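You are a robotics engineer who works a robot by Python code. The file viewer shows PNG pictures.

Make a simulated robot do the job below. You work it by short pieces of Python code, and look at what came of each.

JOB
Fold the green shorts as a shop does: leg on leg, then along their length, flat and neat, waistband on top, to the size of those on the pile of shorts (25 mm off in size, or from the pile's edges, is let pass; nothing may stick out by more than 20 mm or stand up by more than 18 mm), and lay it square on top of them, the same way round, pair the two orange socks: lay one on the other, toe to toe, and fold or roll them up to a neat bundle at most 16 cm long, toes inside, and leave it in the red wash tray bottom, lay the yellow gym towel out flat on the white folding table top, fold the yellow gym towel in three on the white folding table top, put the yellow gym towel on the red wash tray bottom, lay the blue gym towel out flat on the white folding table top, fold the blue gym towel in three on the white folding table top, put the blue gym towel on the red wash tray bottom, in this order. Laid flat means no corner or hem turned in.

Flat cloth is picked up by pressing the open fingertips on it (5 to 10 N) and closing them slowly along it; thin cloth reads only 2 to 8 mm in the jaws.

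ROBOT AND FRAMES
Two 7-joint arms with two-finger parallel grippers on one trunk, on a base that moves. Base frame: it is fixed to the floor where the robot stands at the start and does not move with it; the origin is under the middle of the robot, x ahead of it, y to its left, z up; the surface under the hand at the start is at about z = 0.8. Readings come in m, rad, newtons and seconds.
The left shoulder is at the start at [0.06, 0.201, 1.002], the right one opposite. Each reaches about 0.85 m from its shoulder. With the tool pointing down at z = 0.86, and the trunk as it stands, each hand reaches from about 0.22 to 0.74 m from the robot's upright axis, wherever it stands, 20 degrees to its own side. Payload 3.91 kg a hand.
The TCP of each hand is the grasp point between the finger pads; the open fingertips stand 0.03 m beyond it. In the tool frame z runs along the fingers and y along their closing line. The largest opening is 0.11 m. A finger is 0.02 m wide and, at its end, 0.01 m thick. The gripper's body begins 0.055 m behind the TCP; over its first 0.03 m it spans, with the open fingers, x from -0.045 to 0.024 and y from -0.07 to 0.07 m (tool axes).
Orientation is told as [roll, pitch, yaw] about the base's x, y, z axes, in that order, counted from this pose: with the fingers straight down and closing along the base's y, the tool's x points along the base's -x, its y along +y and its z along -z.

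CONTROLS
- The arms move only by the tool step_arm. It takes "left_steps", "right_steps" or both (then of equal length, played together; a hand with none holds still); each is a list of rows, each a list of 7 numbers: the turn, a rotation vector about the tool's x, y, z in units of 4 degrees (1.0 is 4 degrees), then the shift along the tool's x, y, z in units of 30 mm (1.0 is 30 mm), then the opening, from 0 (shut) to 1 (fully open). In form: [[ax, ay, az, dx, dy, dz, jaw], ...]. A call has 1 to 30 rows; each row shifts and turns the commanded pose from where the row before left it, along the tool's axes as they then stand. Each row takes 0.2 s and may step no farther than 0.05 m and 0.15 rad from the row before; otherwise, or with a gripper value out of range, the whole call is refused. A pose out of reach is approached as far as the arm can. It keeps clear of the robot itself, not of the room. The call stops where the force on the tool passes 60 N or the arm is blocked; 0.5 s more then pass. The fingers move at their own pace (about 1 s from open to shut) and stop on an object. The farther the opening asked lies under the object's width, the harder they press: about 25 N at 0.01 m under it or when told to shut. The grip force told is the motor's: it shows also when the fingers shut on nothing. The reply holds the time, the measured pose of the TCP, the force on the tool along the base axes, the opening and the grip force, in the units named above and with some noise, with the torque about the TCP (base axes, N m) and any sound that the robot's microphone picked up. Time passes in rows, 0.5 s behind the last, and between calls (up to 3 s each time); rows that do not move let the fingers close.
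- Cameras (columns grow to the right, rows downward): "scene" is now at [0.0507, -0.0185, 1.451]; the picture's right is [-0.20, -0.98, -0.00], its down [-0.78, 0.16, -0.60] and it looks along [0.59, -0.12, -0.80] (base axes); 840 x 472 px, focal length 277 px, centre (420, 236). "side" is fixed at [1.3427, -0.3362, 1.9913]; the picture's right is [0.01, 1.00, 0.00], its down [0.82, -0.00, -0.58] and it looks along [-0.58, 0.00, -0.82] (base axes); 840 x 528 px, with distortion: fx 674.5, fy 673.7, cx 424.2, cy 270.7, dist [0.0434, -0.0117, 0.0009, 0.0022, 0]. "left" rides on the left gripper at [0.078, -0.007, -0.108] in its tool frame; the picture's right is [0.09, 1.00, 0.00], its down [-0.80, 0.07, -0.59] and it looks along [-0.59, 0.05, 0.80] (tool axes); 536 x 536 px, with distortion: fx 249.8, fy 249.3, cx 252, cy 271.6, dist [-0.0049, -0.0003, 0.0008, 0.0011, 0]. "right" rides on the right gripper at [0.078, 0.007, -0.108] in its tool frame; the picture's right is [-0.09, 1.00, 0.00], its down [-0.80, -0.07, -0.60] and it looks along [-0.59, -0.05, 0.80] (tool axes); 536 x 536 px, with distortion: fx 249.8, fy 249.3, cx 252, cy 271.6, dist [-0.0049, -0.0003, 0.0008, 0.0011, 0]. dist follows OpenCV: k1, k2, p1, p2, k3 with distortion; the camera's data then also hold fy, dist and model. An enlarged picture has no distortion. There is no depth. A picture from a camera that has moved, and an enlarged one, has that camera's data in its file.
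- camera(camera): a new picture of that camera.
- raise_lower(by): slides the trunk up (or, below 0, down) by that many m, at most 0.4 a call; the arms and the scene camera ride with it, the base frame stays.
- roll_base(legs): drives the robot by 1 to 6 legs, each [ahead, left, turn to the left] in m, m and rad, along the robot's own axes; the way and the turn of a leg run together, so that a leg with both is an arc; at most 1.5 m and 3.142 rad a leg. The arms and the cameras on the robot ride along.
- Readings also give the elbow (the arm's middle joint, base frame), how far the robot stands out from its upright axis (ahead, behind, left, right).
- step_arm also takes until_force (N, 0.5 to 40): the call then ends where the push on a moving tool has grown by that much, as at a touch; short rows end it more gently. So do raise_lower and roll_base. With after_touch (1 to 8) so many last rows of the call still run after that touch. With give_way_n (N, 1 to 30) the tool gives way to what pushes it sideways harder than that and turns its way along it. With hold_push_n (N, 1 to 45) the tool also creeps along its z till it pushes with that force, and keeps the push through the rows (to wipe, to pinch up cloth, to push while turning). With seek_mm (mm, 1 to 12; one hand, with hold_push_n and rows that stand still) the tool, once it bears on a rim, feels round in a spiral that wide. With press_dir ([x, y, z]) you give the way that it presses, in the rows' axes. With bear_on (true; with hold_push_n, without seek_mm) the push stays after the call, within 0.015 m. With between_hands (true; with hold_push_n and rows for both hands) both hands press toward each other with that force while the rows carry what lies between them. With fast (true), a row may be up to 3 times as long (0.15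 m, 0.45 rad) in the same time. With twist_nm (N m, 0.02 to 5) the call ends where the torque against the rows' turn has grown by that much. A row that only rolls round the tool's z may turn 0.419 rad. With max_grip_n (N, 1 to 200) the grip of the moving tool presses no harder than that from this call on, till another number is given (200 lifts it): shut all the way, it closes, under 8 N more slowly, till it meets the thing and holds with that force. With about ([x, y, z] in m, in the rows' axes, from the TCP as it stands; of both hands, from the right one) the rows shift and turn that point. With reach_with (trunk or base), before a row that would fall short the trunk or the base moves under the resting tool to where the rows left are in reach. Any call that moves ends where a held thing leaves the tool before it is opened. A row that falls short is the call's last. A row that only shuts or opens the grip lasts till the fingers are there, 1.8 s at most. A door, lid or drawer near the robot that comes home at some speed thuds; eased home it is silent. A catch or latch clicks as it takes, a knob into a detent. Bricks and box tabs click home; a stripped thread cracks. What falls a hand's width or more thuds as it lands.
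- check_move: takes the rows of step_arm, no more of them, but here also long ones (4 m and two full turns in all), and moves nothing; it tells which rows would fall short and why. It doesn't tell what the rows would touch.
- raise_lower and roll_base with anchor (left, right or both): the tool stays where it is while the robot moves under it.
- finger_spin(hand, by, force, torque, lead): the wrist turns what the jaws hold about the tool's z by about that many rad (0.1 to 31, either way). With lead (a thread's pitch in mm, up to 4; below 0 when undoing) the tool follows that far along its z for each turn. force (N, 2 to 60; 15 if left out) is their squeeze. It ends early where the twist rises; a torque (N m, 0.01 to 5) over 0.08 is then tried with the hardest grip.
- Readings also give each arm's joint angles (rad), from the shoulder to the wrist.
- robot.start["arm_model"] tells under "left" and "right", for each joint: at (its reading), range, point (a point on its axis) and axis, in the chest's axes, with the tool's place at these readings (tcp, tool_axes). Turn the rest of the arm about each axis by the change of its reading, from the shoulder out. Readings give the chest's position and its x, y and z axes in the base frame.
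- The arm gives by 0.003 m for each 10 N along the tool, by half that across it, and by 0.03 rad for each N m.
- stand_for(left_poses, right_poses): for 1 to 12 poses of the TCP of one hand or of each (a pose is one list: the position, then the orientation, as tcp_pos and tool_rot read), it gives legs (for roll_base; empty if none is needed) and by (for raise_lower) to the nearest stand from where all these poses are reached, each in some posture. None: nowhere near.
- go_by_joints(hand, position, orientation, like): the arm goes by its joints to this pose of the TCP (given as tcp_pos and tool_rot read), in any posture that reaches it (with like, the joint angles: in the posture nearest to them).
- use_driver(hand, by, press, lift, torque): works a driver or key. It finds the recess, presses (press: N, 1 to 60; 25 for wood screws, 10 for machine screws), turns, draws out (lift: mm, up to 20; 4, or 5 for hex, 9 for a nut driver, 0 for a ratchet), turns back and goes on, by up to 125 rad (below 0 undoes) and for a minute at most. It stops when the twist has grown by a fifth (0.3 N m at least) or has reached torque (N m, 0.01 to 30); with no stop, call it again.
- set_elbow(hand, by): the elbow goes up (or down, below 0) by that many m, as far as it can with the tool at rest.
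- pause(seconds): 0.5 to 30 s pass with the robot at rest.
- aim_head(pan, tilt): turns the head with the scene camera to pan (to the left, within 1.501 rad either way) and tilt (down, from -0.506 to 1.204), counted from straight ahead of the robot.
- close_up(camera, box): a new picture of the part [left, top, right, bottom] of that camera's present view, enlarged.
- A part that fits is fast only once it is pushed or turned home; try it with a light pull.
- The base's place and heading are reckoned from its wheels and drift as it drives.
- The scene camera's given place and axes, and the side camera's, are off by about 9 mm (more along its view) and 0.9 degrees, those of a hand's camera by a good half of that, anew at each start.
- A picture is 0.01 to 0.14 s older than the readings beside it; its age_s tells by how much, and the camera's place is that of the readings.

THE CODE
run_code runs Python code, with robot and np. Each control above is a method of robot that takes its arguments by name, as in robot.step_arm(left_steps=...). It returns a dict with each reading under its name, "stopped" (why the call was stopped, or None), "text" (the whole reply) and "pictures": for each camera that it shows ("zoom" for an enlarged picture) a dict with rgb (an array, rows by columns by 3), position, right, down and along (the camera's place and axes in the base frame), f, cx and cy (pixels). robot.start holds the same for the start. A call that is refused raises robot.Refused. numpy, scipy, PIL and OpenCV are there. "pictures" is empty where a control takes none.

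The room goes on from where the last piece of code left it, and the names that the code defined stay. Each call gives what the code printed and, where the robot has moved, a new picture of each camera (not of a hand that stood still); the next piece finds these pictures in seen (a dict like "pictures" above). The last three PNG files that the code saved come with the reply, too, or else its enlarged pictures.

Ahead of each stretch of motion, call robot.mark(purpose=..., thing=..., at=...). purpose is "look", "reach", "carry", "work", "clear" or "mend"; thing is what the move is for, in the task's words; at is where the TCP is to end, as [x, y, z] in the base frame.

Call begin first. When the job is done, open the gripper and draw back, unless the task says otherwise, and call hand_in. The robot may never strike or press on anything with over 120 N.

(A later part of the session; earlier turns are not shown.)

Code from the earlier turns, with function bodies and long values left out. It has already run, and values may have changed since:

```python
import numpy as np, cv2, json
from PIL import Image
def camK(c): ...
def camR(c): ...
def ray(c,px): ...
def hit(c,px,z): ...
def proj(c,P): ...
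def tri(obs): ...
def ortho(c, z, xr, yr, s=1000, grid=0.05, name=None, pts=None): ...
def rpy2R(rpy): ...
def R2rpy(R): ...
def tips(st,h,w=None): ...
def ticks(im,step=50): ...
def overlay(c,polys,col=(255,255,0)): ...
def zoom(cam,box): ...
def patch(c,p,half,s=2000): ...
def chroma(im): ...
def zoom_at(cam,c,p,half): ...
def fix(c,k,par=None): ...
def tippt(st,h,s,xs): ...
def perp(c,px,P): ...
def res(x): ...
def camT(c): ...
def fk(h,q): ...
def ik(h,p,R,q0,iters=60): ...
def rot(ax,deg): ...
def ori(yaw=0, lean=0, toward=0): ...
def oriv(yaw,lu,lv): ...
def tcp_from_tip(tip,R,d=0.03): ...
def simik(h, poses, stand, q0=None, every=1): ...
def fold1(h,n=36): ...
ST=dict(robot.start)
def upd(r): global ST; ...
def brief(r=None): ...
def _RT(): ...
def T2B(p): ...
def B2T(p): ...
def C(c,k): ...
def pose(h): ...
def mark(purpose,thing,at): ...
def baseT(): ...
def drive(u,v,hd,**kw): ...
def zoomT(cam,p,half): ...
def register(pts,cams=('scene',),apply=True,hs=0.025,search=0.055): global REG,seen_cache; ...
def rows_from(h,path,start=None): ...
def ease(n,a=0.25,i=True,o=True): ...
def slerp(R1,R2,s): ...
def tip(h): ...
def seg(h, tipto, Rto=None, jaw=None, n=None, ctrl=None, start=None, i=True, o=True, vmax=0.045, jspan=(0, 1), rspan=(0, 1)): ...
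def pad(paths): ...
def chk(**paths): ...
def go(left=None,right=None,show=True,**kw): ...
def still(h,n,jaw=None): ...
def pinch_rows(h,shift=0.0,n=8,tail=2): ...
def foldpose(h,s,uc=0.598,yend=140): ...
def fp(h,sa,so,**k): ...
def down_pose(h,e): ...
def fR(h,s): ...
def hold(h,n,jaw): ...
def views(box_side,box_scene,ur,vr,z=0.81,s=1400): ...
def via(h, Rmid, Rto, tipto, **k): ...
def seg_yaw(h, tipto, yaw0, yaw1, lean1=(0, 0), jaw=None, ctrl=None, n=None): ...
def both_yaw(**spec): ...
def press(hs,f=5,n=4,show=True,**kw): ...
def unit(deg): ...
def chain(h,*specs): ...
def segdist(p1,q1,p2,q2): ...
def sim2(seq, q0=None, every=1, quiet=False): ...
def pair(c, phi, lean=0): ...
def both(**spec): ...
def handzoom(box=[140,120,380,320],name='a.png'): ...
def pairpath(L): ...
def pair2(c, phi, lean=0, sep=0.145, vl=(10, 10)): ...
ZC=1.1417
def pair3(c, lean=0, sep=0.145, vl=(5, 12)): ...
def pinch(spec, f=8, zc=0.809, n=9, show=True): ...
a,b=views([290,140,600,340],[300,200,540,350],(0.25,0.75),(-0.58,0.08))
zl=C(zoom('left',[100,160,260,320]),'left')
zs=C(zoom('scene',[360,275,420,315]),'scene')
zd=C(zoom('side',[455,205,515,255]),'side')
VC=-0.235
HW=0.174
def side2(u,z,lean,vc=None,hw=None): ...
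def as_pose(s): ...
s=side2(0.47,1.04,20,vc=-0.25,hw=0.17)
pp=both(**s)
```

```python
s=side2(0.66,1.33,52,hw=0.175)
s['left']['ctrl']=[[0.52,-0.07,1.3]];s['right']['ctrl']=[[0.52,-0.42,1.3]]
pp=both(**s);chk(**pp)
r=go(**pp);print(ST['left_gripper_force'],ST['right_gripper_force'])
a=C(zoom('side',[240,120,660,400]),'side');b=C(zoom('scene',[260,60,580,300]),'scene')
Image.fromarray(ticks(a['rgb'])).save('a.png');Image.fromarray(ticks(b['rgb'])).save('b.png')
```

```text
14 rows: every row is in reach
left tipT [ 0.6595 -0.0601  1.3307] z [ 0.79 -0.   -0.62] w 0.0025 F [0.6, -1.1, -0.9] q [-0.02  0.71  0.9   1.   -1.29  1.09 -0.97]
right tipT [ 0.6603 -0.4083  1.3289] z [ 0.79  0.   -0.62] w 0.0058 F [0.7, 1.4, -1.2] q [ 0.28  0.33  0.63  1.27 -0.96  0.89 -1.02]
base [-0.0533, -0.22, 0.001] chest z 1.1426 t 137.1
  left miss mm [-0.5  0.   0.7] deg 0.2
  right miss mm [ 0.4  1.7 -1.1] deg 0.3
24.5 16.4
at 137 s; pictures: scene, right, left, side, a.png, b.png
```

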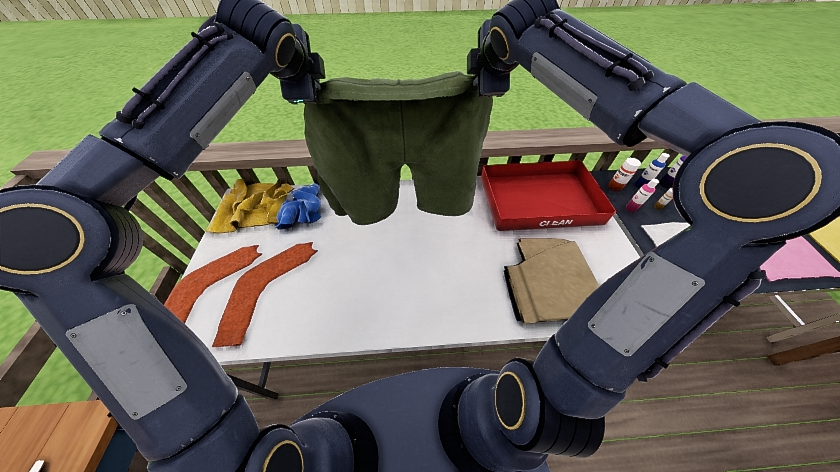

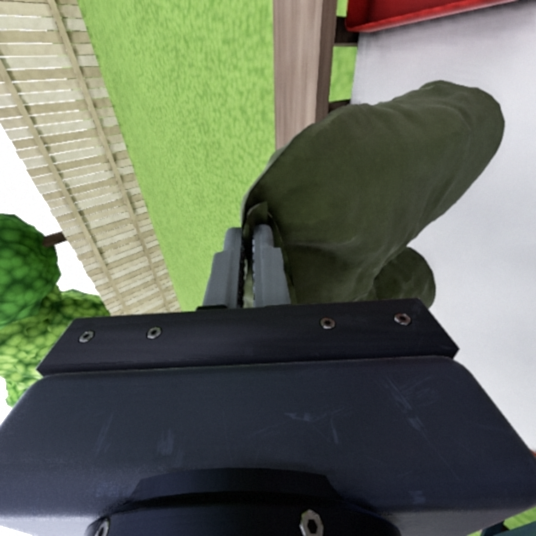

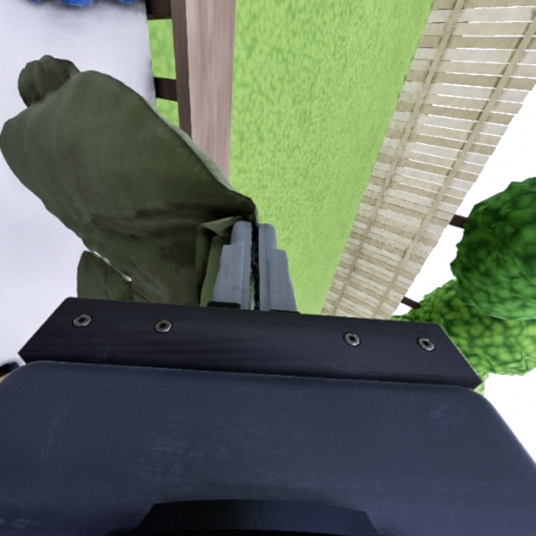

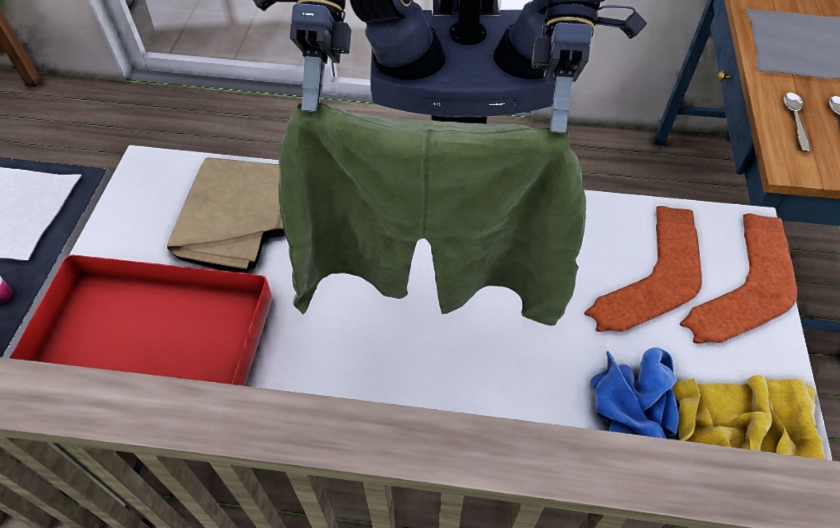

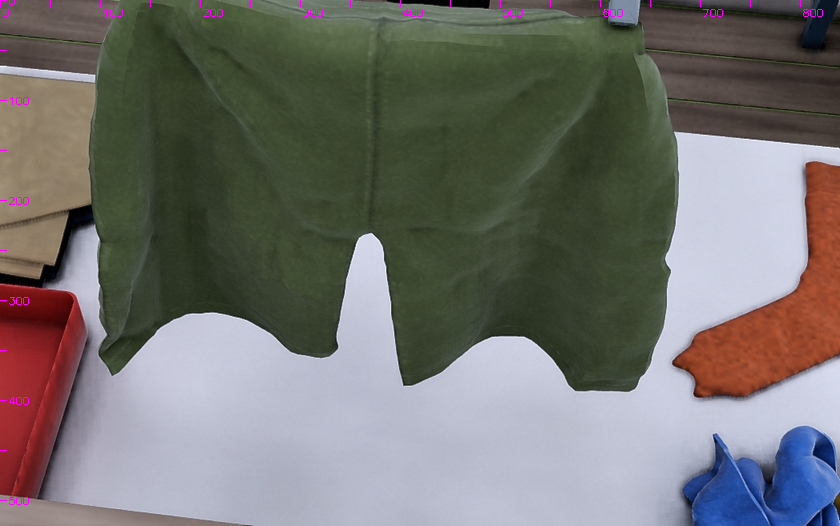

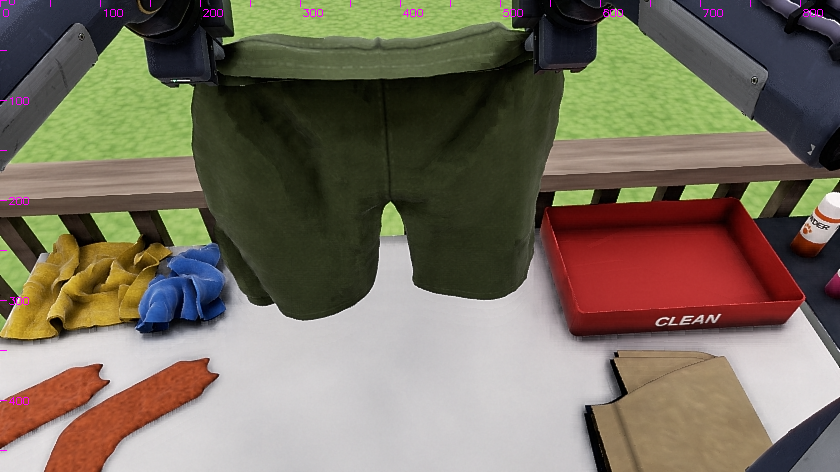

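```python
s=side2(0.62,1.14,45,hw=0.175)
for h,sg in(('left',1),('right',-1)): s[h]['ctrl']=[[0.82,VC+sg*0.175,1.33],[0.80,VC+sg*0.175,1.24],[0.70,VC+sg*0.175,1.21]];s[h]['vmax']=0.035
pp=both(**s);chk(**pp)
print(np.array([p+R[:,2]*0.03 for p,R,_ in pp['left']])[::2])
mark('work','green shorts',pp['right'][-1][0])
r=go(**pp)
a,b=views([240,170,660,430],[260,100,580,300],(0.4,0.95),(-0.6,0.15),s=1100)
```

```text
15 rows: every row is in reach
[[ 0.667  -0.0601  1.3306]
 [ 0.7161 -0.0601  1.325 ]
 [ 0.7629 -0.06    1.2998]
 [ 0.7652 -0.06    1.2639]
 [ 0.7338 -0.06    1.2257]
 [ 0.6822 -0.06    1.1868]
 [ 0.6354 -0.06    1.1528]
 [ 0.62   -0.06    1.14  ]]
left tipT [ 0.6204 -0.0599  1.1401] z [ 0.71  0.01 -0.7 ] w 0.0025 F [0.8, -1.7, -0.8] q [ 0.18  0.74  0.82  1.52 -1.5   0.85 -0.55]
right tipT [ 0.62   -0.4101  1.1398] z [ 0.71  0.   -0.7 ] w 0.0058 F [0.8, 1.4, -0.8] q [ 0.33  0.35  0.45  1.75 -1.23  0.53 -0.61]
base [-0.0533, -0.22, 0.001] chest z 1.1421 t 144.2
  left miss mm [ 0.2 -0.1 -0.1] deg 0.7
  right miss mm [-0.2 -0.2 -0.3] deg 0.4
at 145 s; pictures: scene, right, left, side, a.png, b.png, c.png
```

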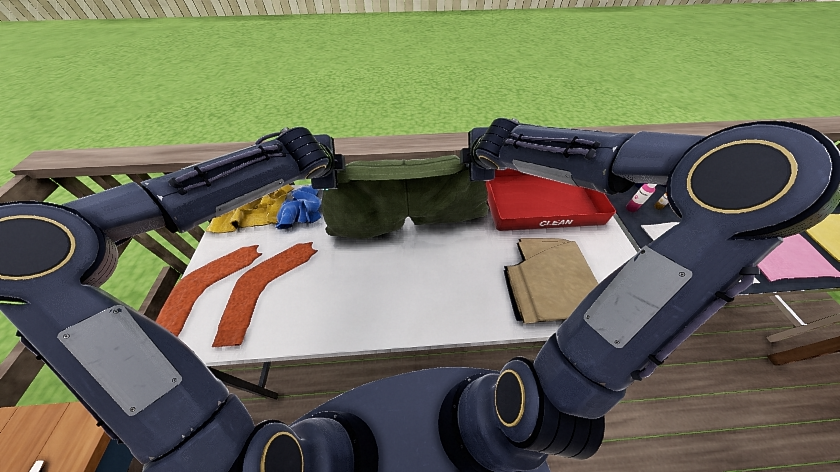

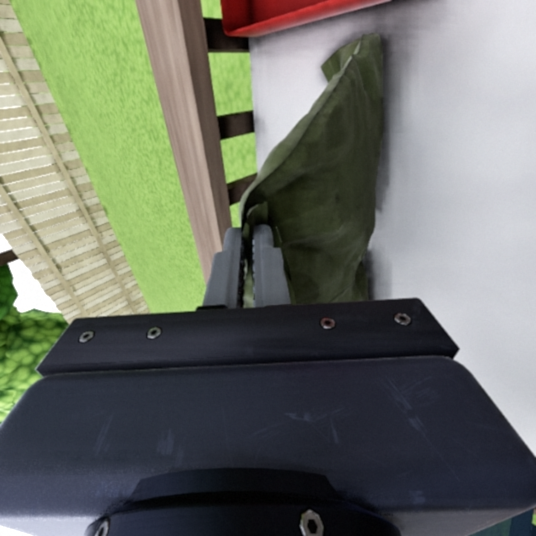

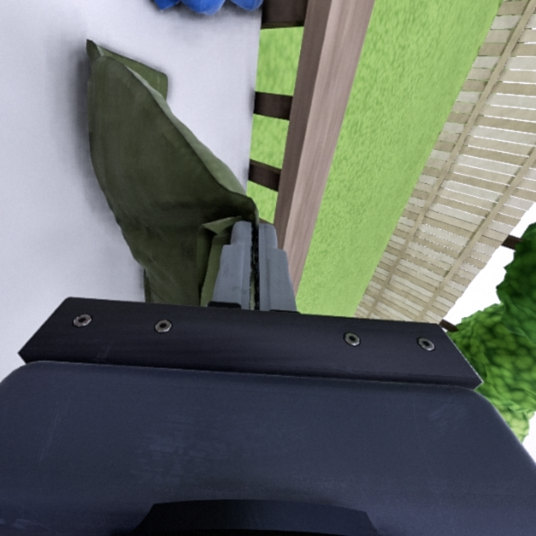

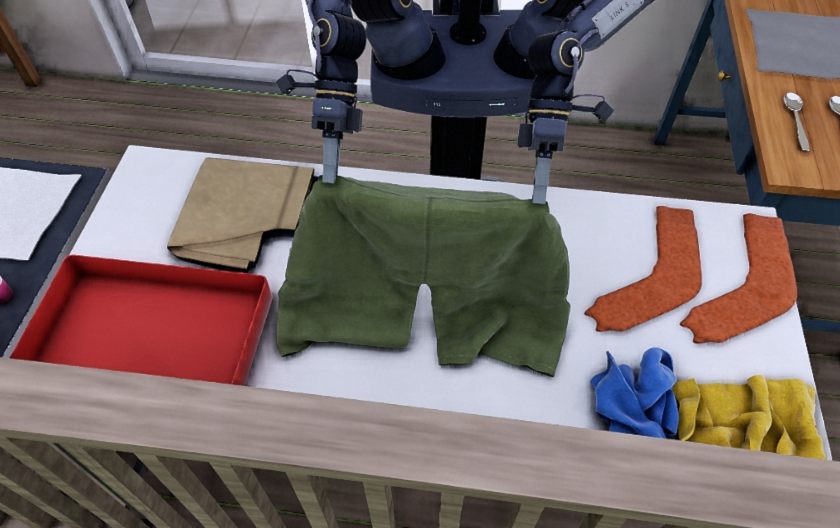

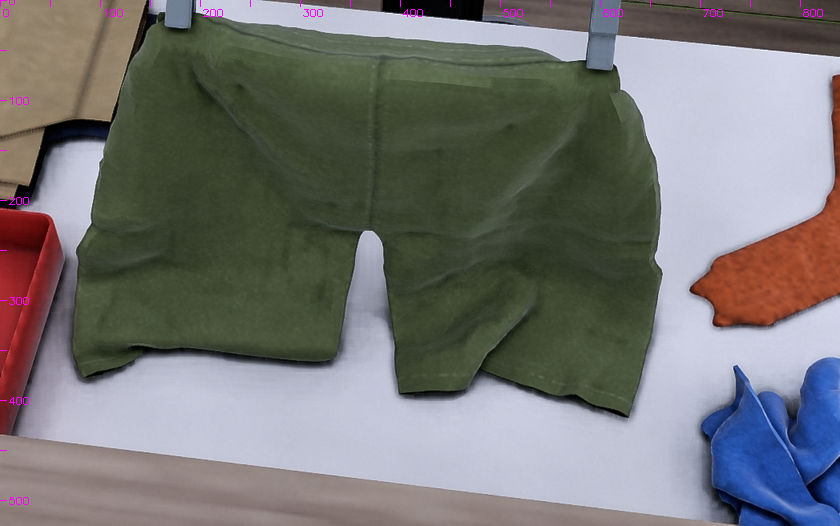

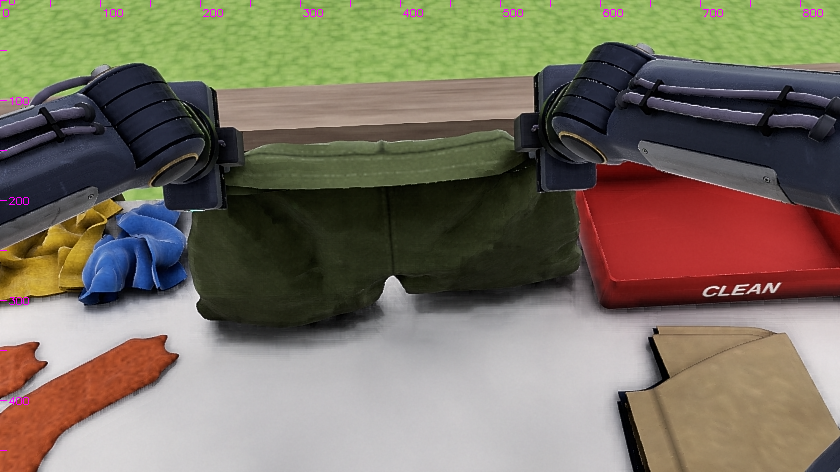

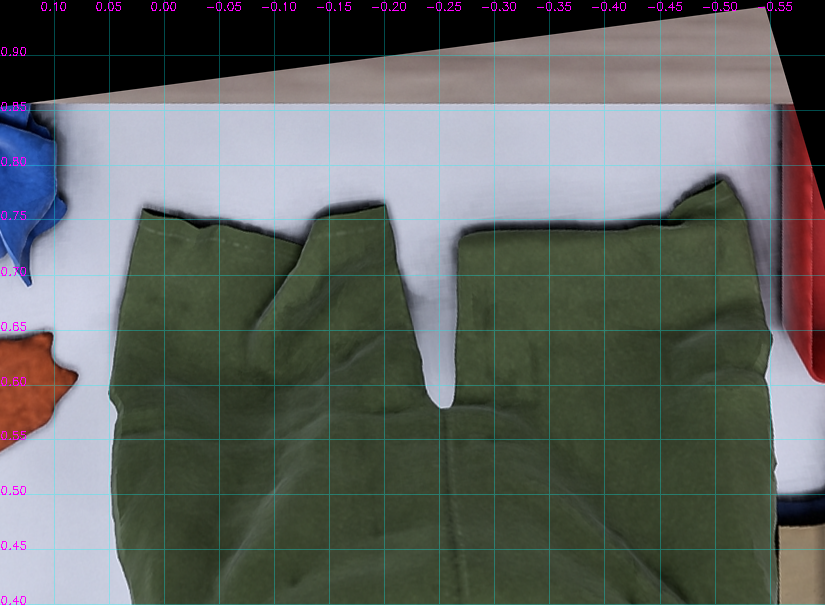

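```python
u,v,hd=baseT()
r=drive(u-0.11,v,hd);print(r['stopped'],baseT())
s=side2(0.33,0.90,15,hw=0.175)
for h,sg in(('left',1),('right',-1)): s[h]['ctrl']=[[0.43,VC+sg*0.175,1.04]];s[h]['vmax']=0.03
pp=both(**s);chk(**pp)
r=go(**pp)
a,b=views([240,120,660,400],[260,150,580,340],(0.2,0.8),(-0.6,0.15),s=1100)
```

```text
None (np.float64(-0.1314555012358796), np.float64(-0.2238680387051911), np.float64(7.638112661460752))
14 rows: every row is in reach
left tipT [ 0.3309 -0.0587  0.8989] z [ 0.26 -0.   -0.97] w 0.0025 F [0.3, -0.8, -0.4] q [ 0.3   0.92  0.65  1.93 -1.48  0.82 -0.36]
right tipT [ 0.3316 -0.4074  0.8995] z [ 0.26 -0.   -0.96] w 0.0054 F [0.3, 0.7, -0.1] q [ 0.33  0.61  0.27  2.14 -1.44  0.49 -0.28]
base [-0.1621, -0.199, -0.003] chest z 1.1423 t 151.1
  left miss mm [ 0.9  1.4 -1.1] deg 0.3
  right miss mm [ 1.5  2.6 -0.6] deg 0.4
at 151 s; pictures: scene, right, left, side, a.png, b.png, c.png
```

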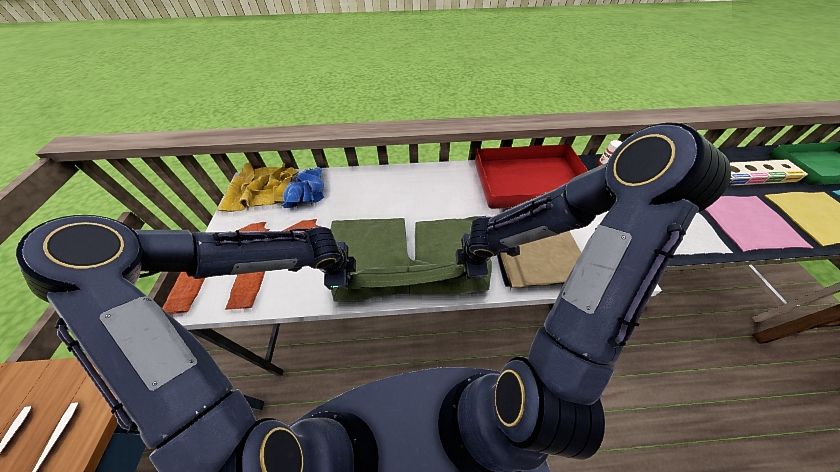

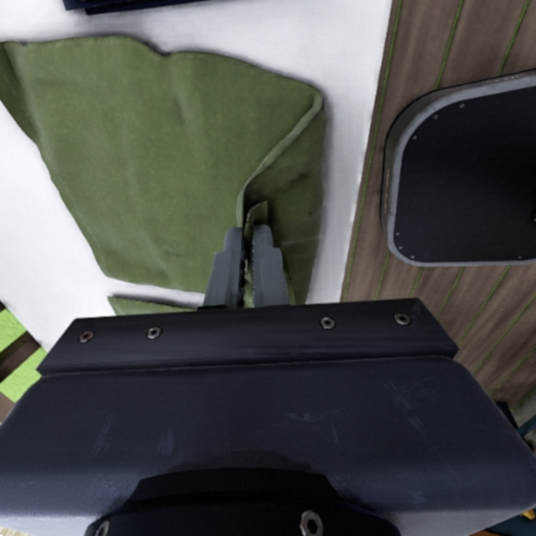

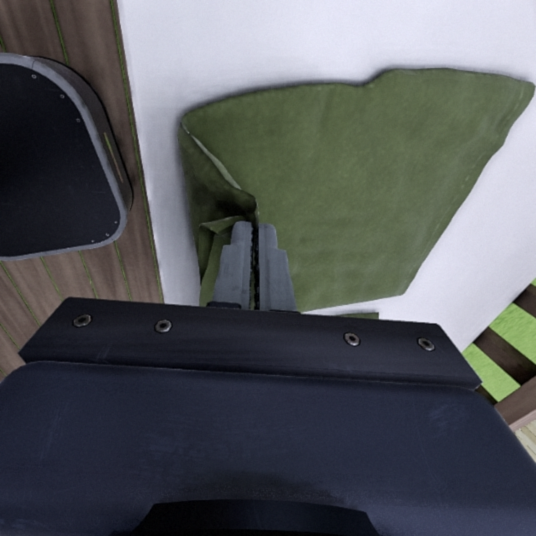

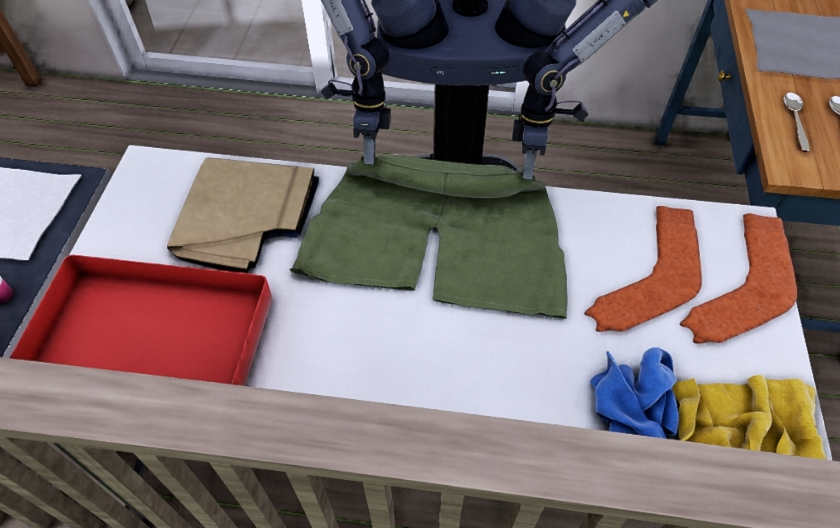

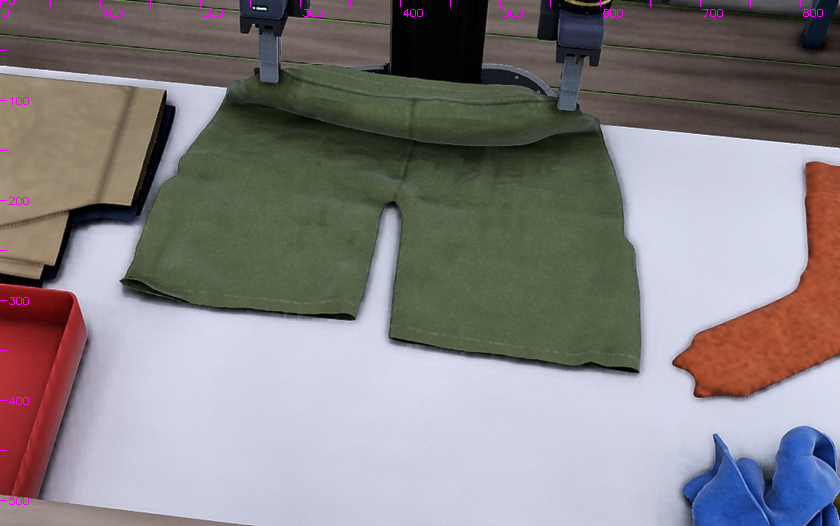

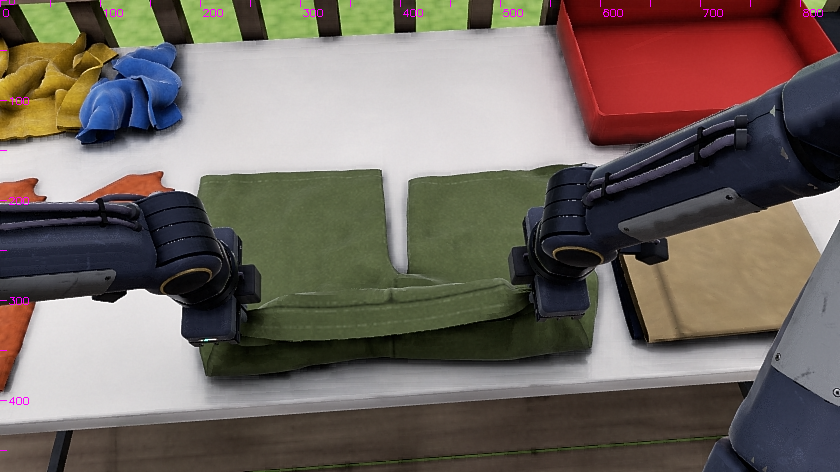

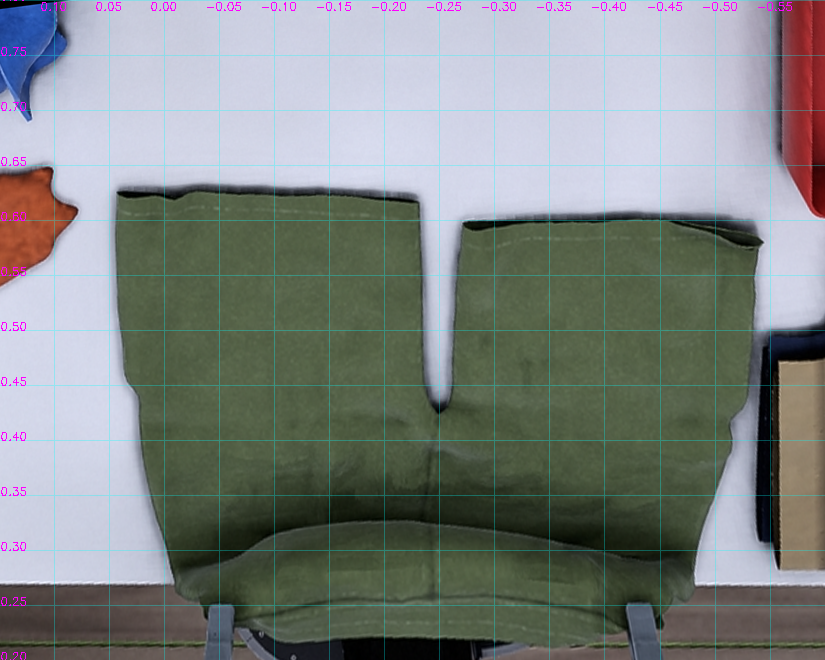

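```python
def ctl(s,pts,hw=0.175,vmax=0.045):
    for h,sg in(('left',1),('right',-1)): s[h]['ctrl']=[[u,VC+sg*hw,z] for u,z in pts];s[h]['vmax']=vmax
    return s
pp=both(**ctl(side2(0.645,1.30,58,hw=0.175),[(0.42,1.03),(0.57,1.2)]));chk(**pp)
mark('mend','green shorts',[0.76,-0.41,1.32])
r=go(**pp)
u,v,hd=baseT()
r=drive(0.02,v,hd);print(r['stopped'],baseT());brief()
a,b=views([240,170,660,450],[260,60,580,300],(0.4,0.95),(-0.6,0.15),s=1100)
```

```text
16 rows: every row is in reach
left tipT [ 0.6463 -0.0615  1.2995] z [ 0.85 -0.   -0.53] w 0.0025 F [0.1, -1.3, -1.0] q [-0.1   0.97  0.87  0.67 -1.4   0.94 -1.11]
right tipT [ 0.6474 -0.4116  1.2975] z [ 0.84  0.   -0.54] w 0.0054 F [0.9, 1.4, -1.2] q [ 0.2   0.6   0.55  1.03 -1.11  0.76 -1.01]
base [-0.1621, -0.199, -0.003] chest z 1.1427 t 154.9
  left miss mm [ 1.4 -1.4 -0.4] deg 0.5
  right miss mm [ 2.6 -1.6 -2.2] deg 0.6
None (np.float64(0.023948184565675767), np.float64(-0.22506153746575427), np.float64(8.268366236104658))
left tipT [ 0.797  -0.0648  1.2983] z [ 0.84 -0.01 -0.54] w 0.0025 F [0.4, -1.3, -1.1] q [-0.1   0.97  0.87  0.67 -1.4   0.95 -1.1 ]
right tipT [ 0.7967 -0.4144  1.2967] z [ 0.84 -0.   -0.54] w 0.0054 F [0.6, 1.6, -0.7] q [ 0.2   0.59  0.55  1.03 -1.11  0.76 -1.01]
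base [-0.0082, -0.2213, 0.008] chest z 1.1426 t 156.8
at 157 s; pictures: scene, right, left, side, a.png, b.png, c.png
```

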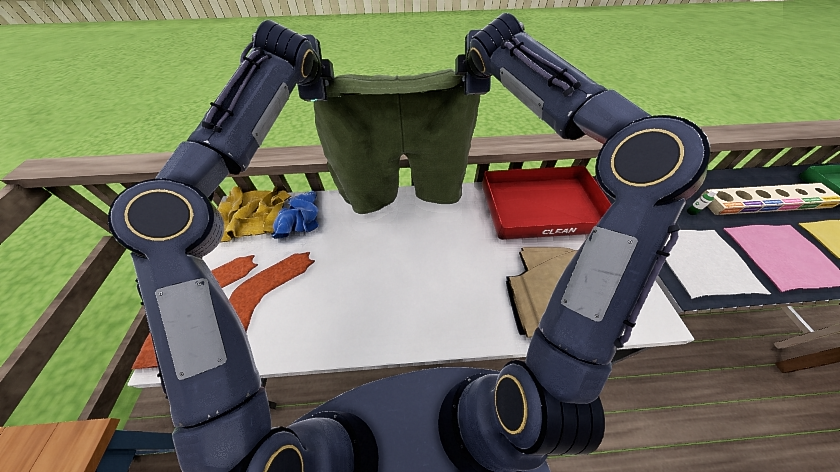

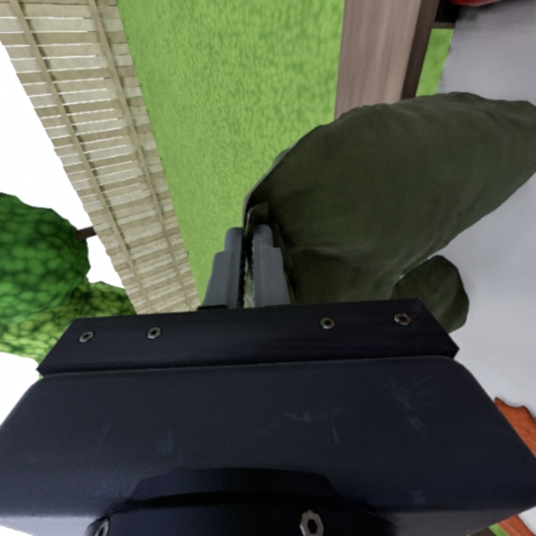

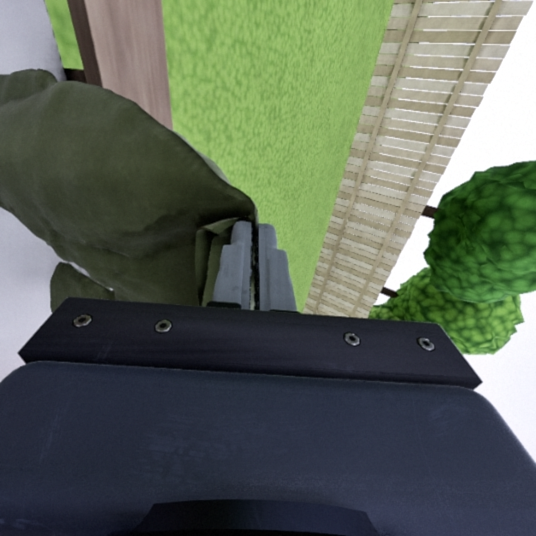

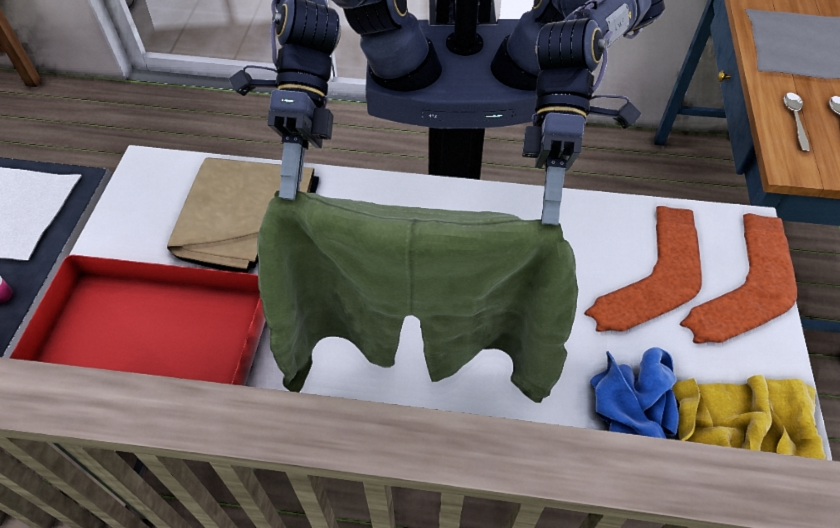

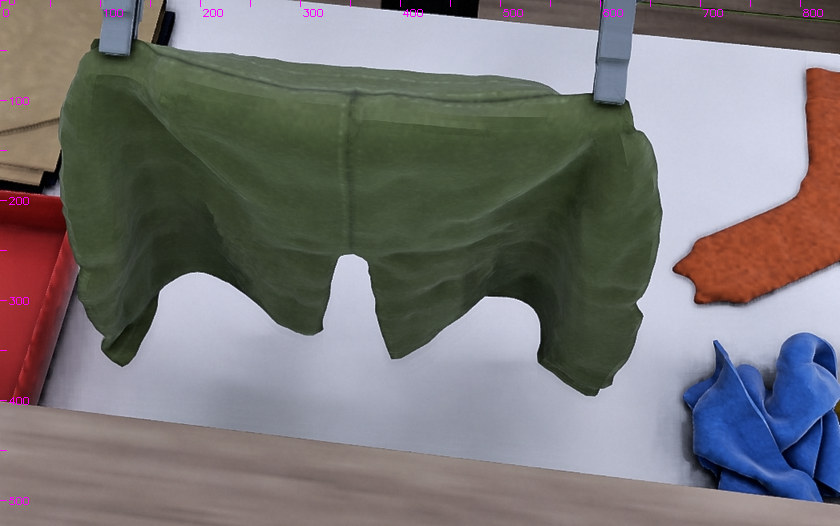

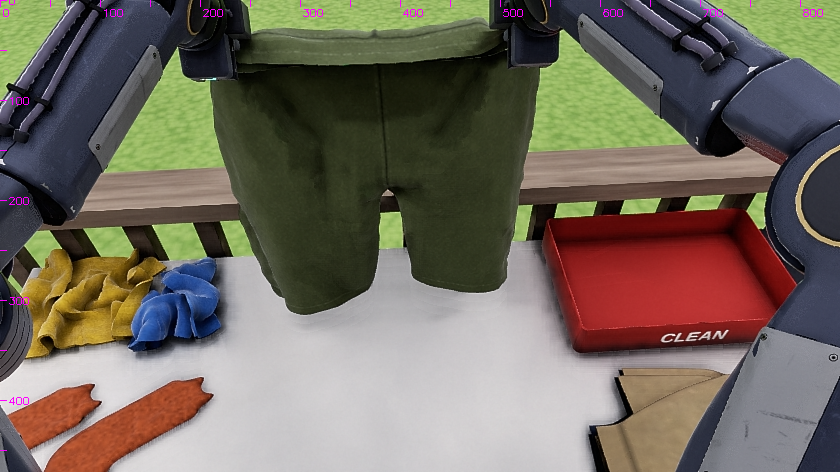

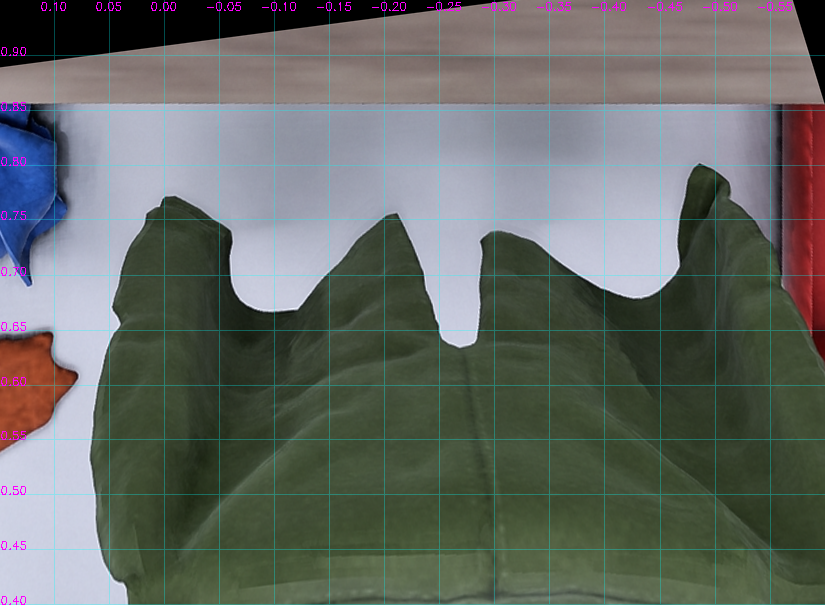

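```python
VC=-0.232
u,v,hd=baseT()
r=drive(0.075,v,hd);print(r['stopped'],baseT())
pp=both(**ctl(side2(0.73,1.17,50,hw=0.175),[(0.862,1.24),(0.79,1.225)],vmax=0.025));chk(**pp)
mark('work','green shorts',pp['right'][-1][0])
r=go(**pp)
u,v,hd=baseT()
r=drive(u-0.08,v,hd);print(r['stopped'],baseT());brief()
a,b=views([240,170,660,450],[260,100,580,300],(0.4,0.95),(-0.6,0.15),s=1100)
```

```text
None (np.float64(0.07067828452400746), np.float64(-0.22945218182442517), np.float64(7.523521102434588))
12 rows: every row is in reach
left tipT [ 0.7303 -0.0561  1.1691] z [ 0.77 -0.   -0.64] w 0.0025 F [0.7, -1.2, -0.9] q [ 0.16  0.71  0.78  1.48 -1.5   0.78 -0.57]
right tipT [ 0.7306 -0.4063  1.1697] z [ 0.77 -0.   -0.64] w 0.0054 F [0.4, 1.5, -1.0] q [ 0.24  0.35  0.39  1.7  -1.28  0.52 -0.56]
base [0.0375, -0.232, -0.005] chest z 1.1422 t 164.7
  left miss mm [ 0.2  1.  -1. ] deg 0.4
  right miss mm [ 0.6  0.8 -0.3] deg 0.2
None (np.float64(-0.00717587966661306), np.float64(-0.2270090039389854), np.float64(7.408929543408423))
left tipT [ 0.6502 -0.0551  1.1695] z [ 0.77 -0.01 -0.64] w 0.0025 F [0.3, -1.4, -0.9] q [ 0.16  0.7   0.78  1.49 -1.5   0.78 -0.57]
right tipT [ 0.6504 -0.4049  1.1699] z [ 0.77  0.   -0.64] w 0.0054 F [0.8, 1.2, -1.0] q [ 0.25  0.34  0.39  1.7  -1.28  0.52 -0.56]
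base [-0.0393, -0.219, -0.007] chest z 1.1425 t 166.2
at 167 s; pictures: scene, right, left, side, a.png, b.png, c.png
```

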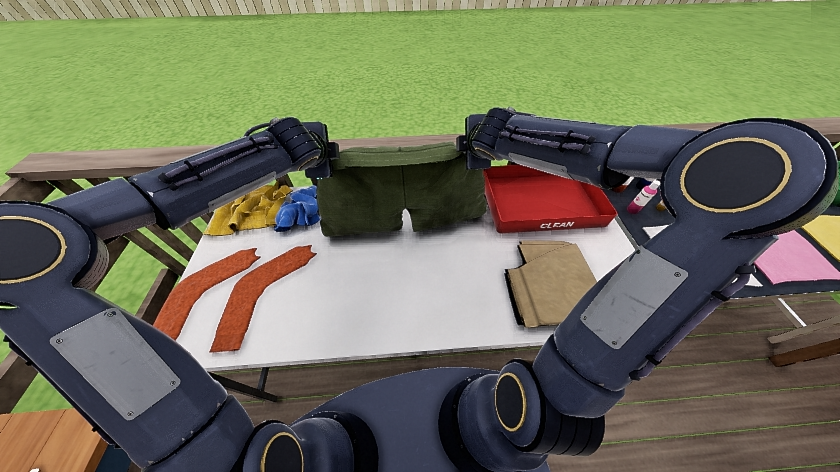

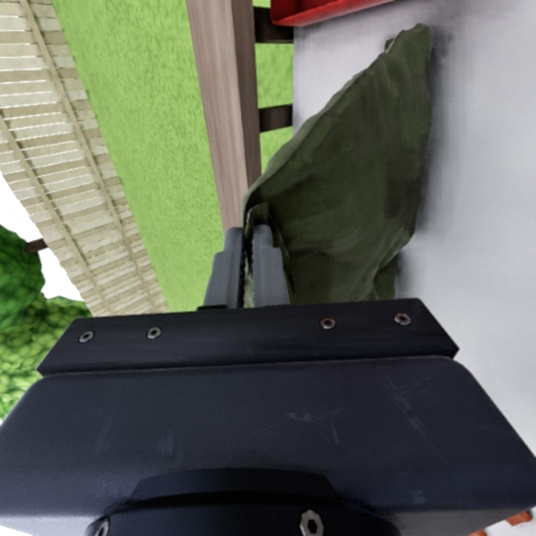

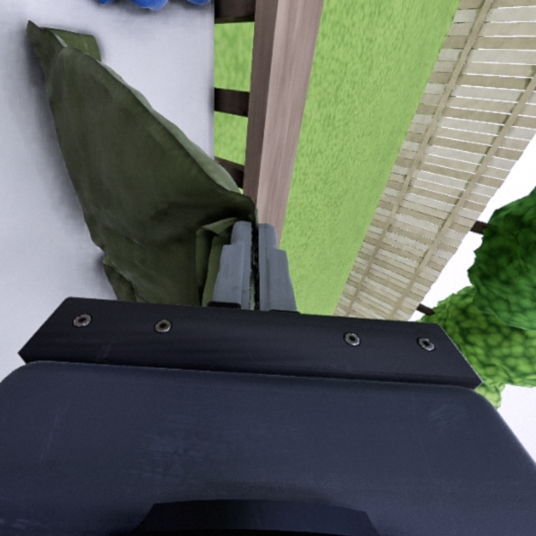

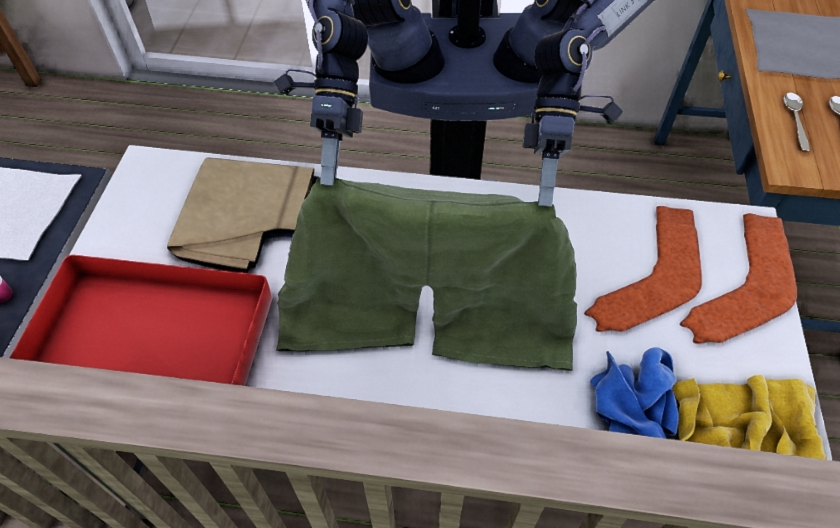

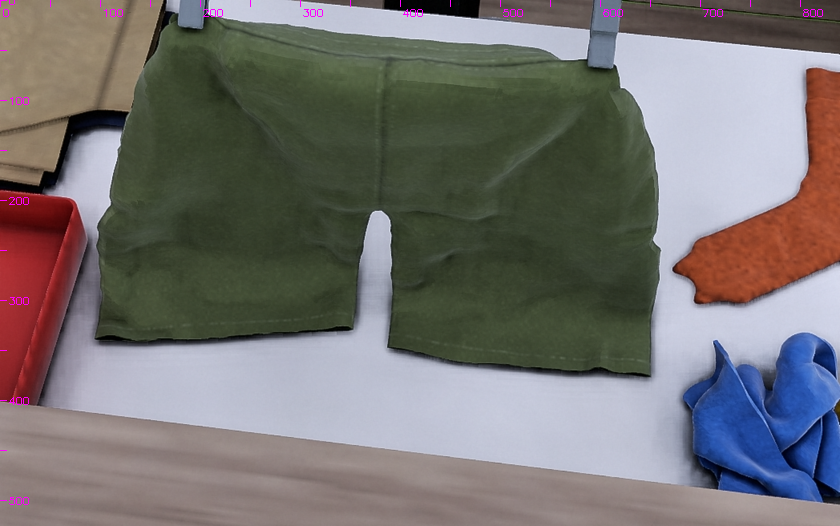

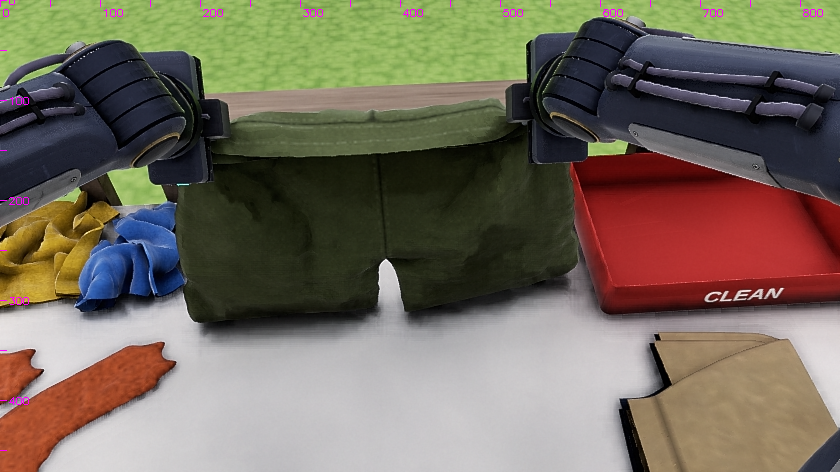

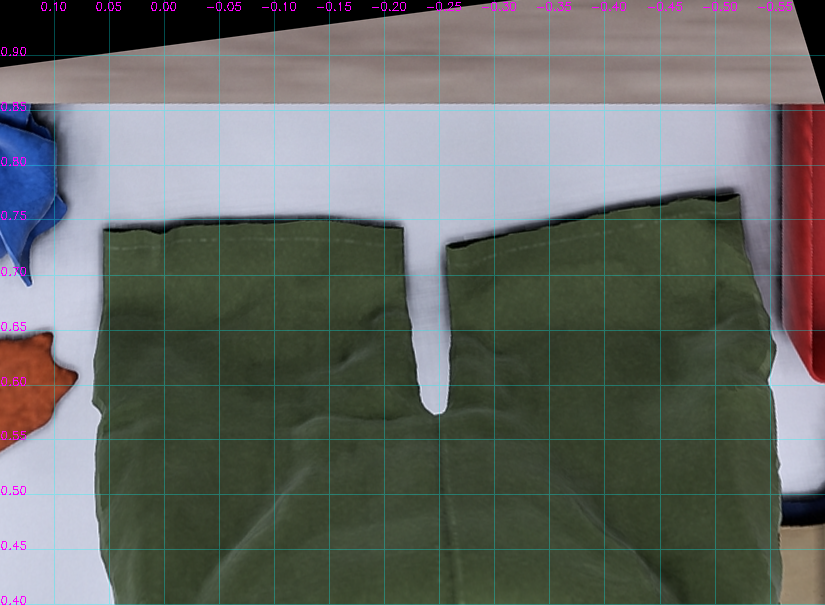

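```python
pp=both(**ctl(side2(0.365,0.875,8,hw=0.175),[(0.51,1.03)],vmax=0.035));chk(**pp)
r=go(show=False,**pp)
u,v,hd=baseT()
r=drive(u-0.065,v,hd);print(r['stopped'],baseT())
pp=both(**ctl(side2(0.272,0.825,0,hw=0.175),[],vmax=0.02));chk(**pp)
r=go(**pp)
a,b=views([240,120,660,400],[260,180,580,380],(0.15,0.8),(-0.6,0.15),s=1100)
```

```text
16 rows: every row is in reach
None (np.float64(-0.0727376392011442), np.float64(-0.22661443235319237), np.float64(7.523521102434588))
4 rows: every row is in reach
left tipT [ 0.2724 -0.056   0.8247] z [-0. -0. -1.] w 0.0025 F [0.6, -1.2, -0.4] q [ 0.29  1.01  0.5   2.1  -1.48  0.77 -0.27]
right tipT [ 0.2726 -0.4058  0.825 ] z [ 0. -0. -1.] w 0.005 F [0.2, 0.7, 0.2] q [ 0.31  0.78  0.14  2.29 -1.58  0.44 -0.09]
base [-0.1042, -0.2097, -0.005] chest z 1.1426 t 175.3
  left miss mm [ 0.5  1.1 -0.3] deg 0.2
  right miss mm [0.6 1.4 0. ] deg 0.2
at 175 s; pictures: scene, right, left, side, a.png, b.png, c.png
```

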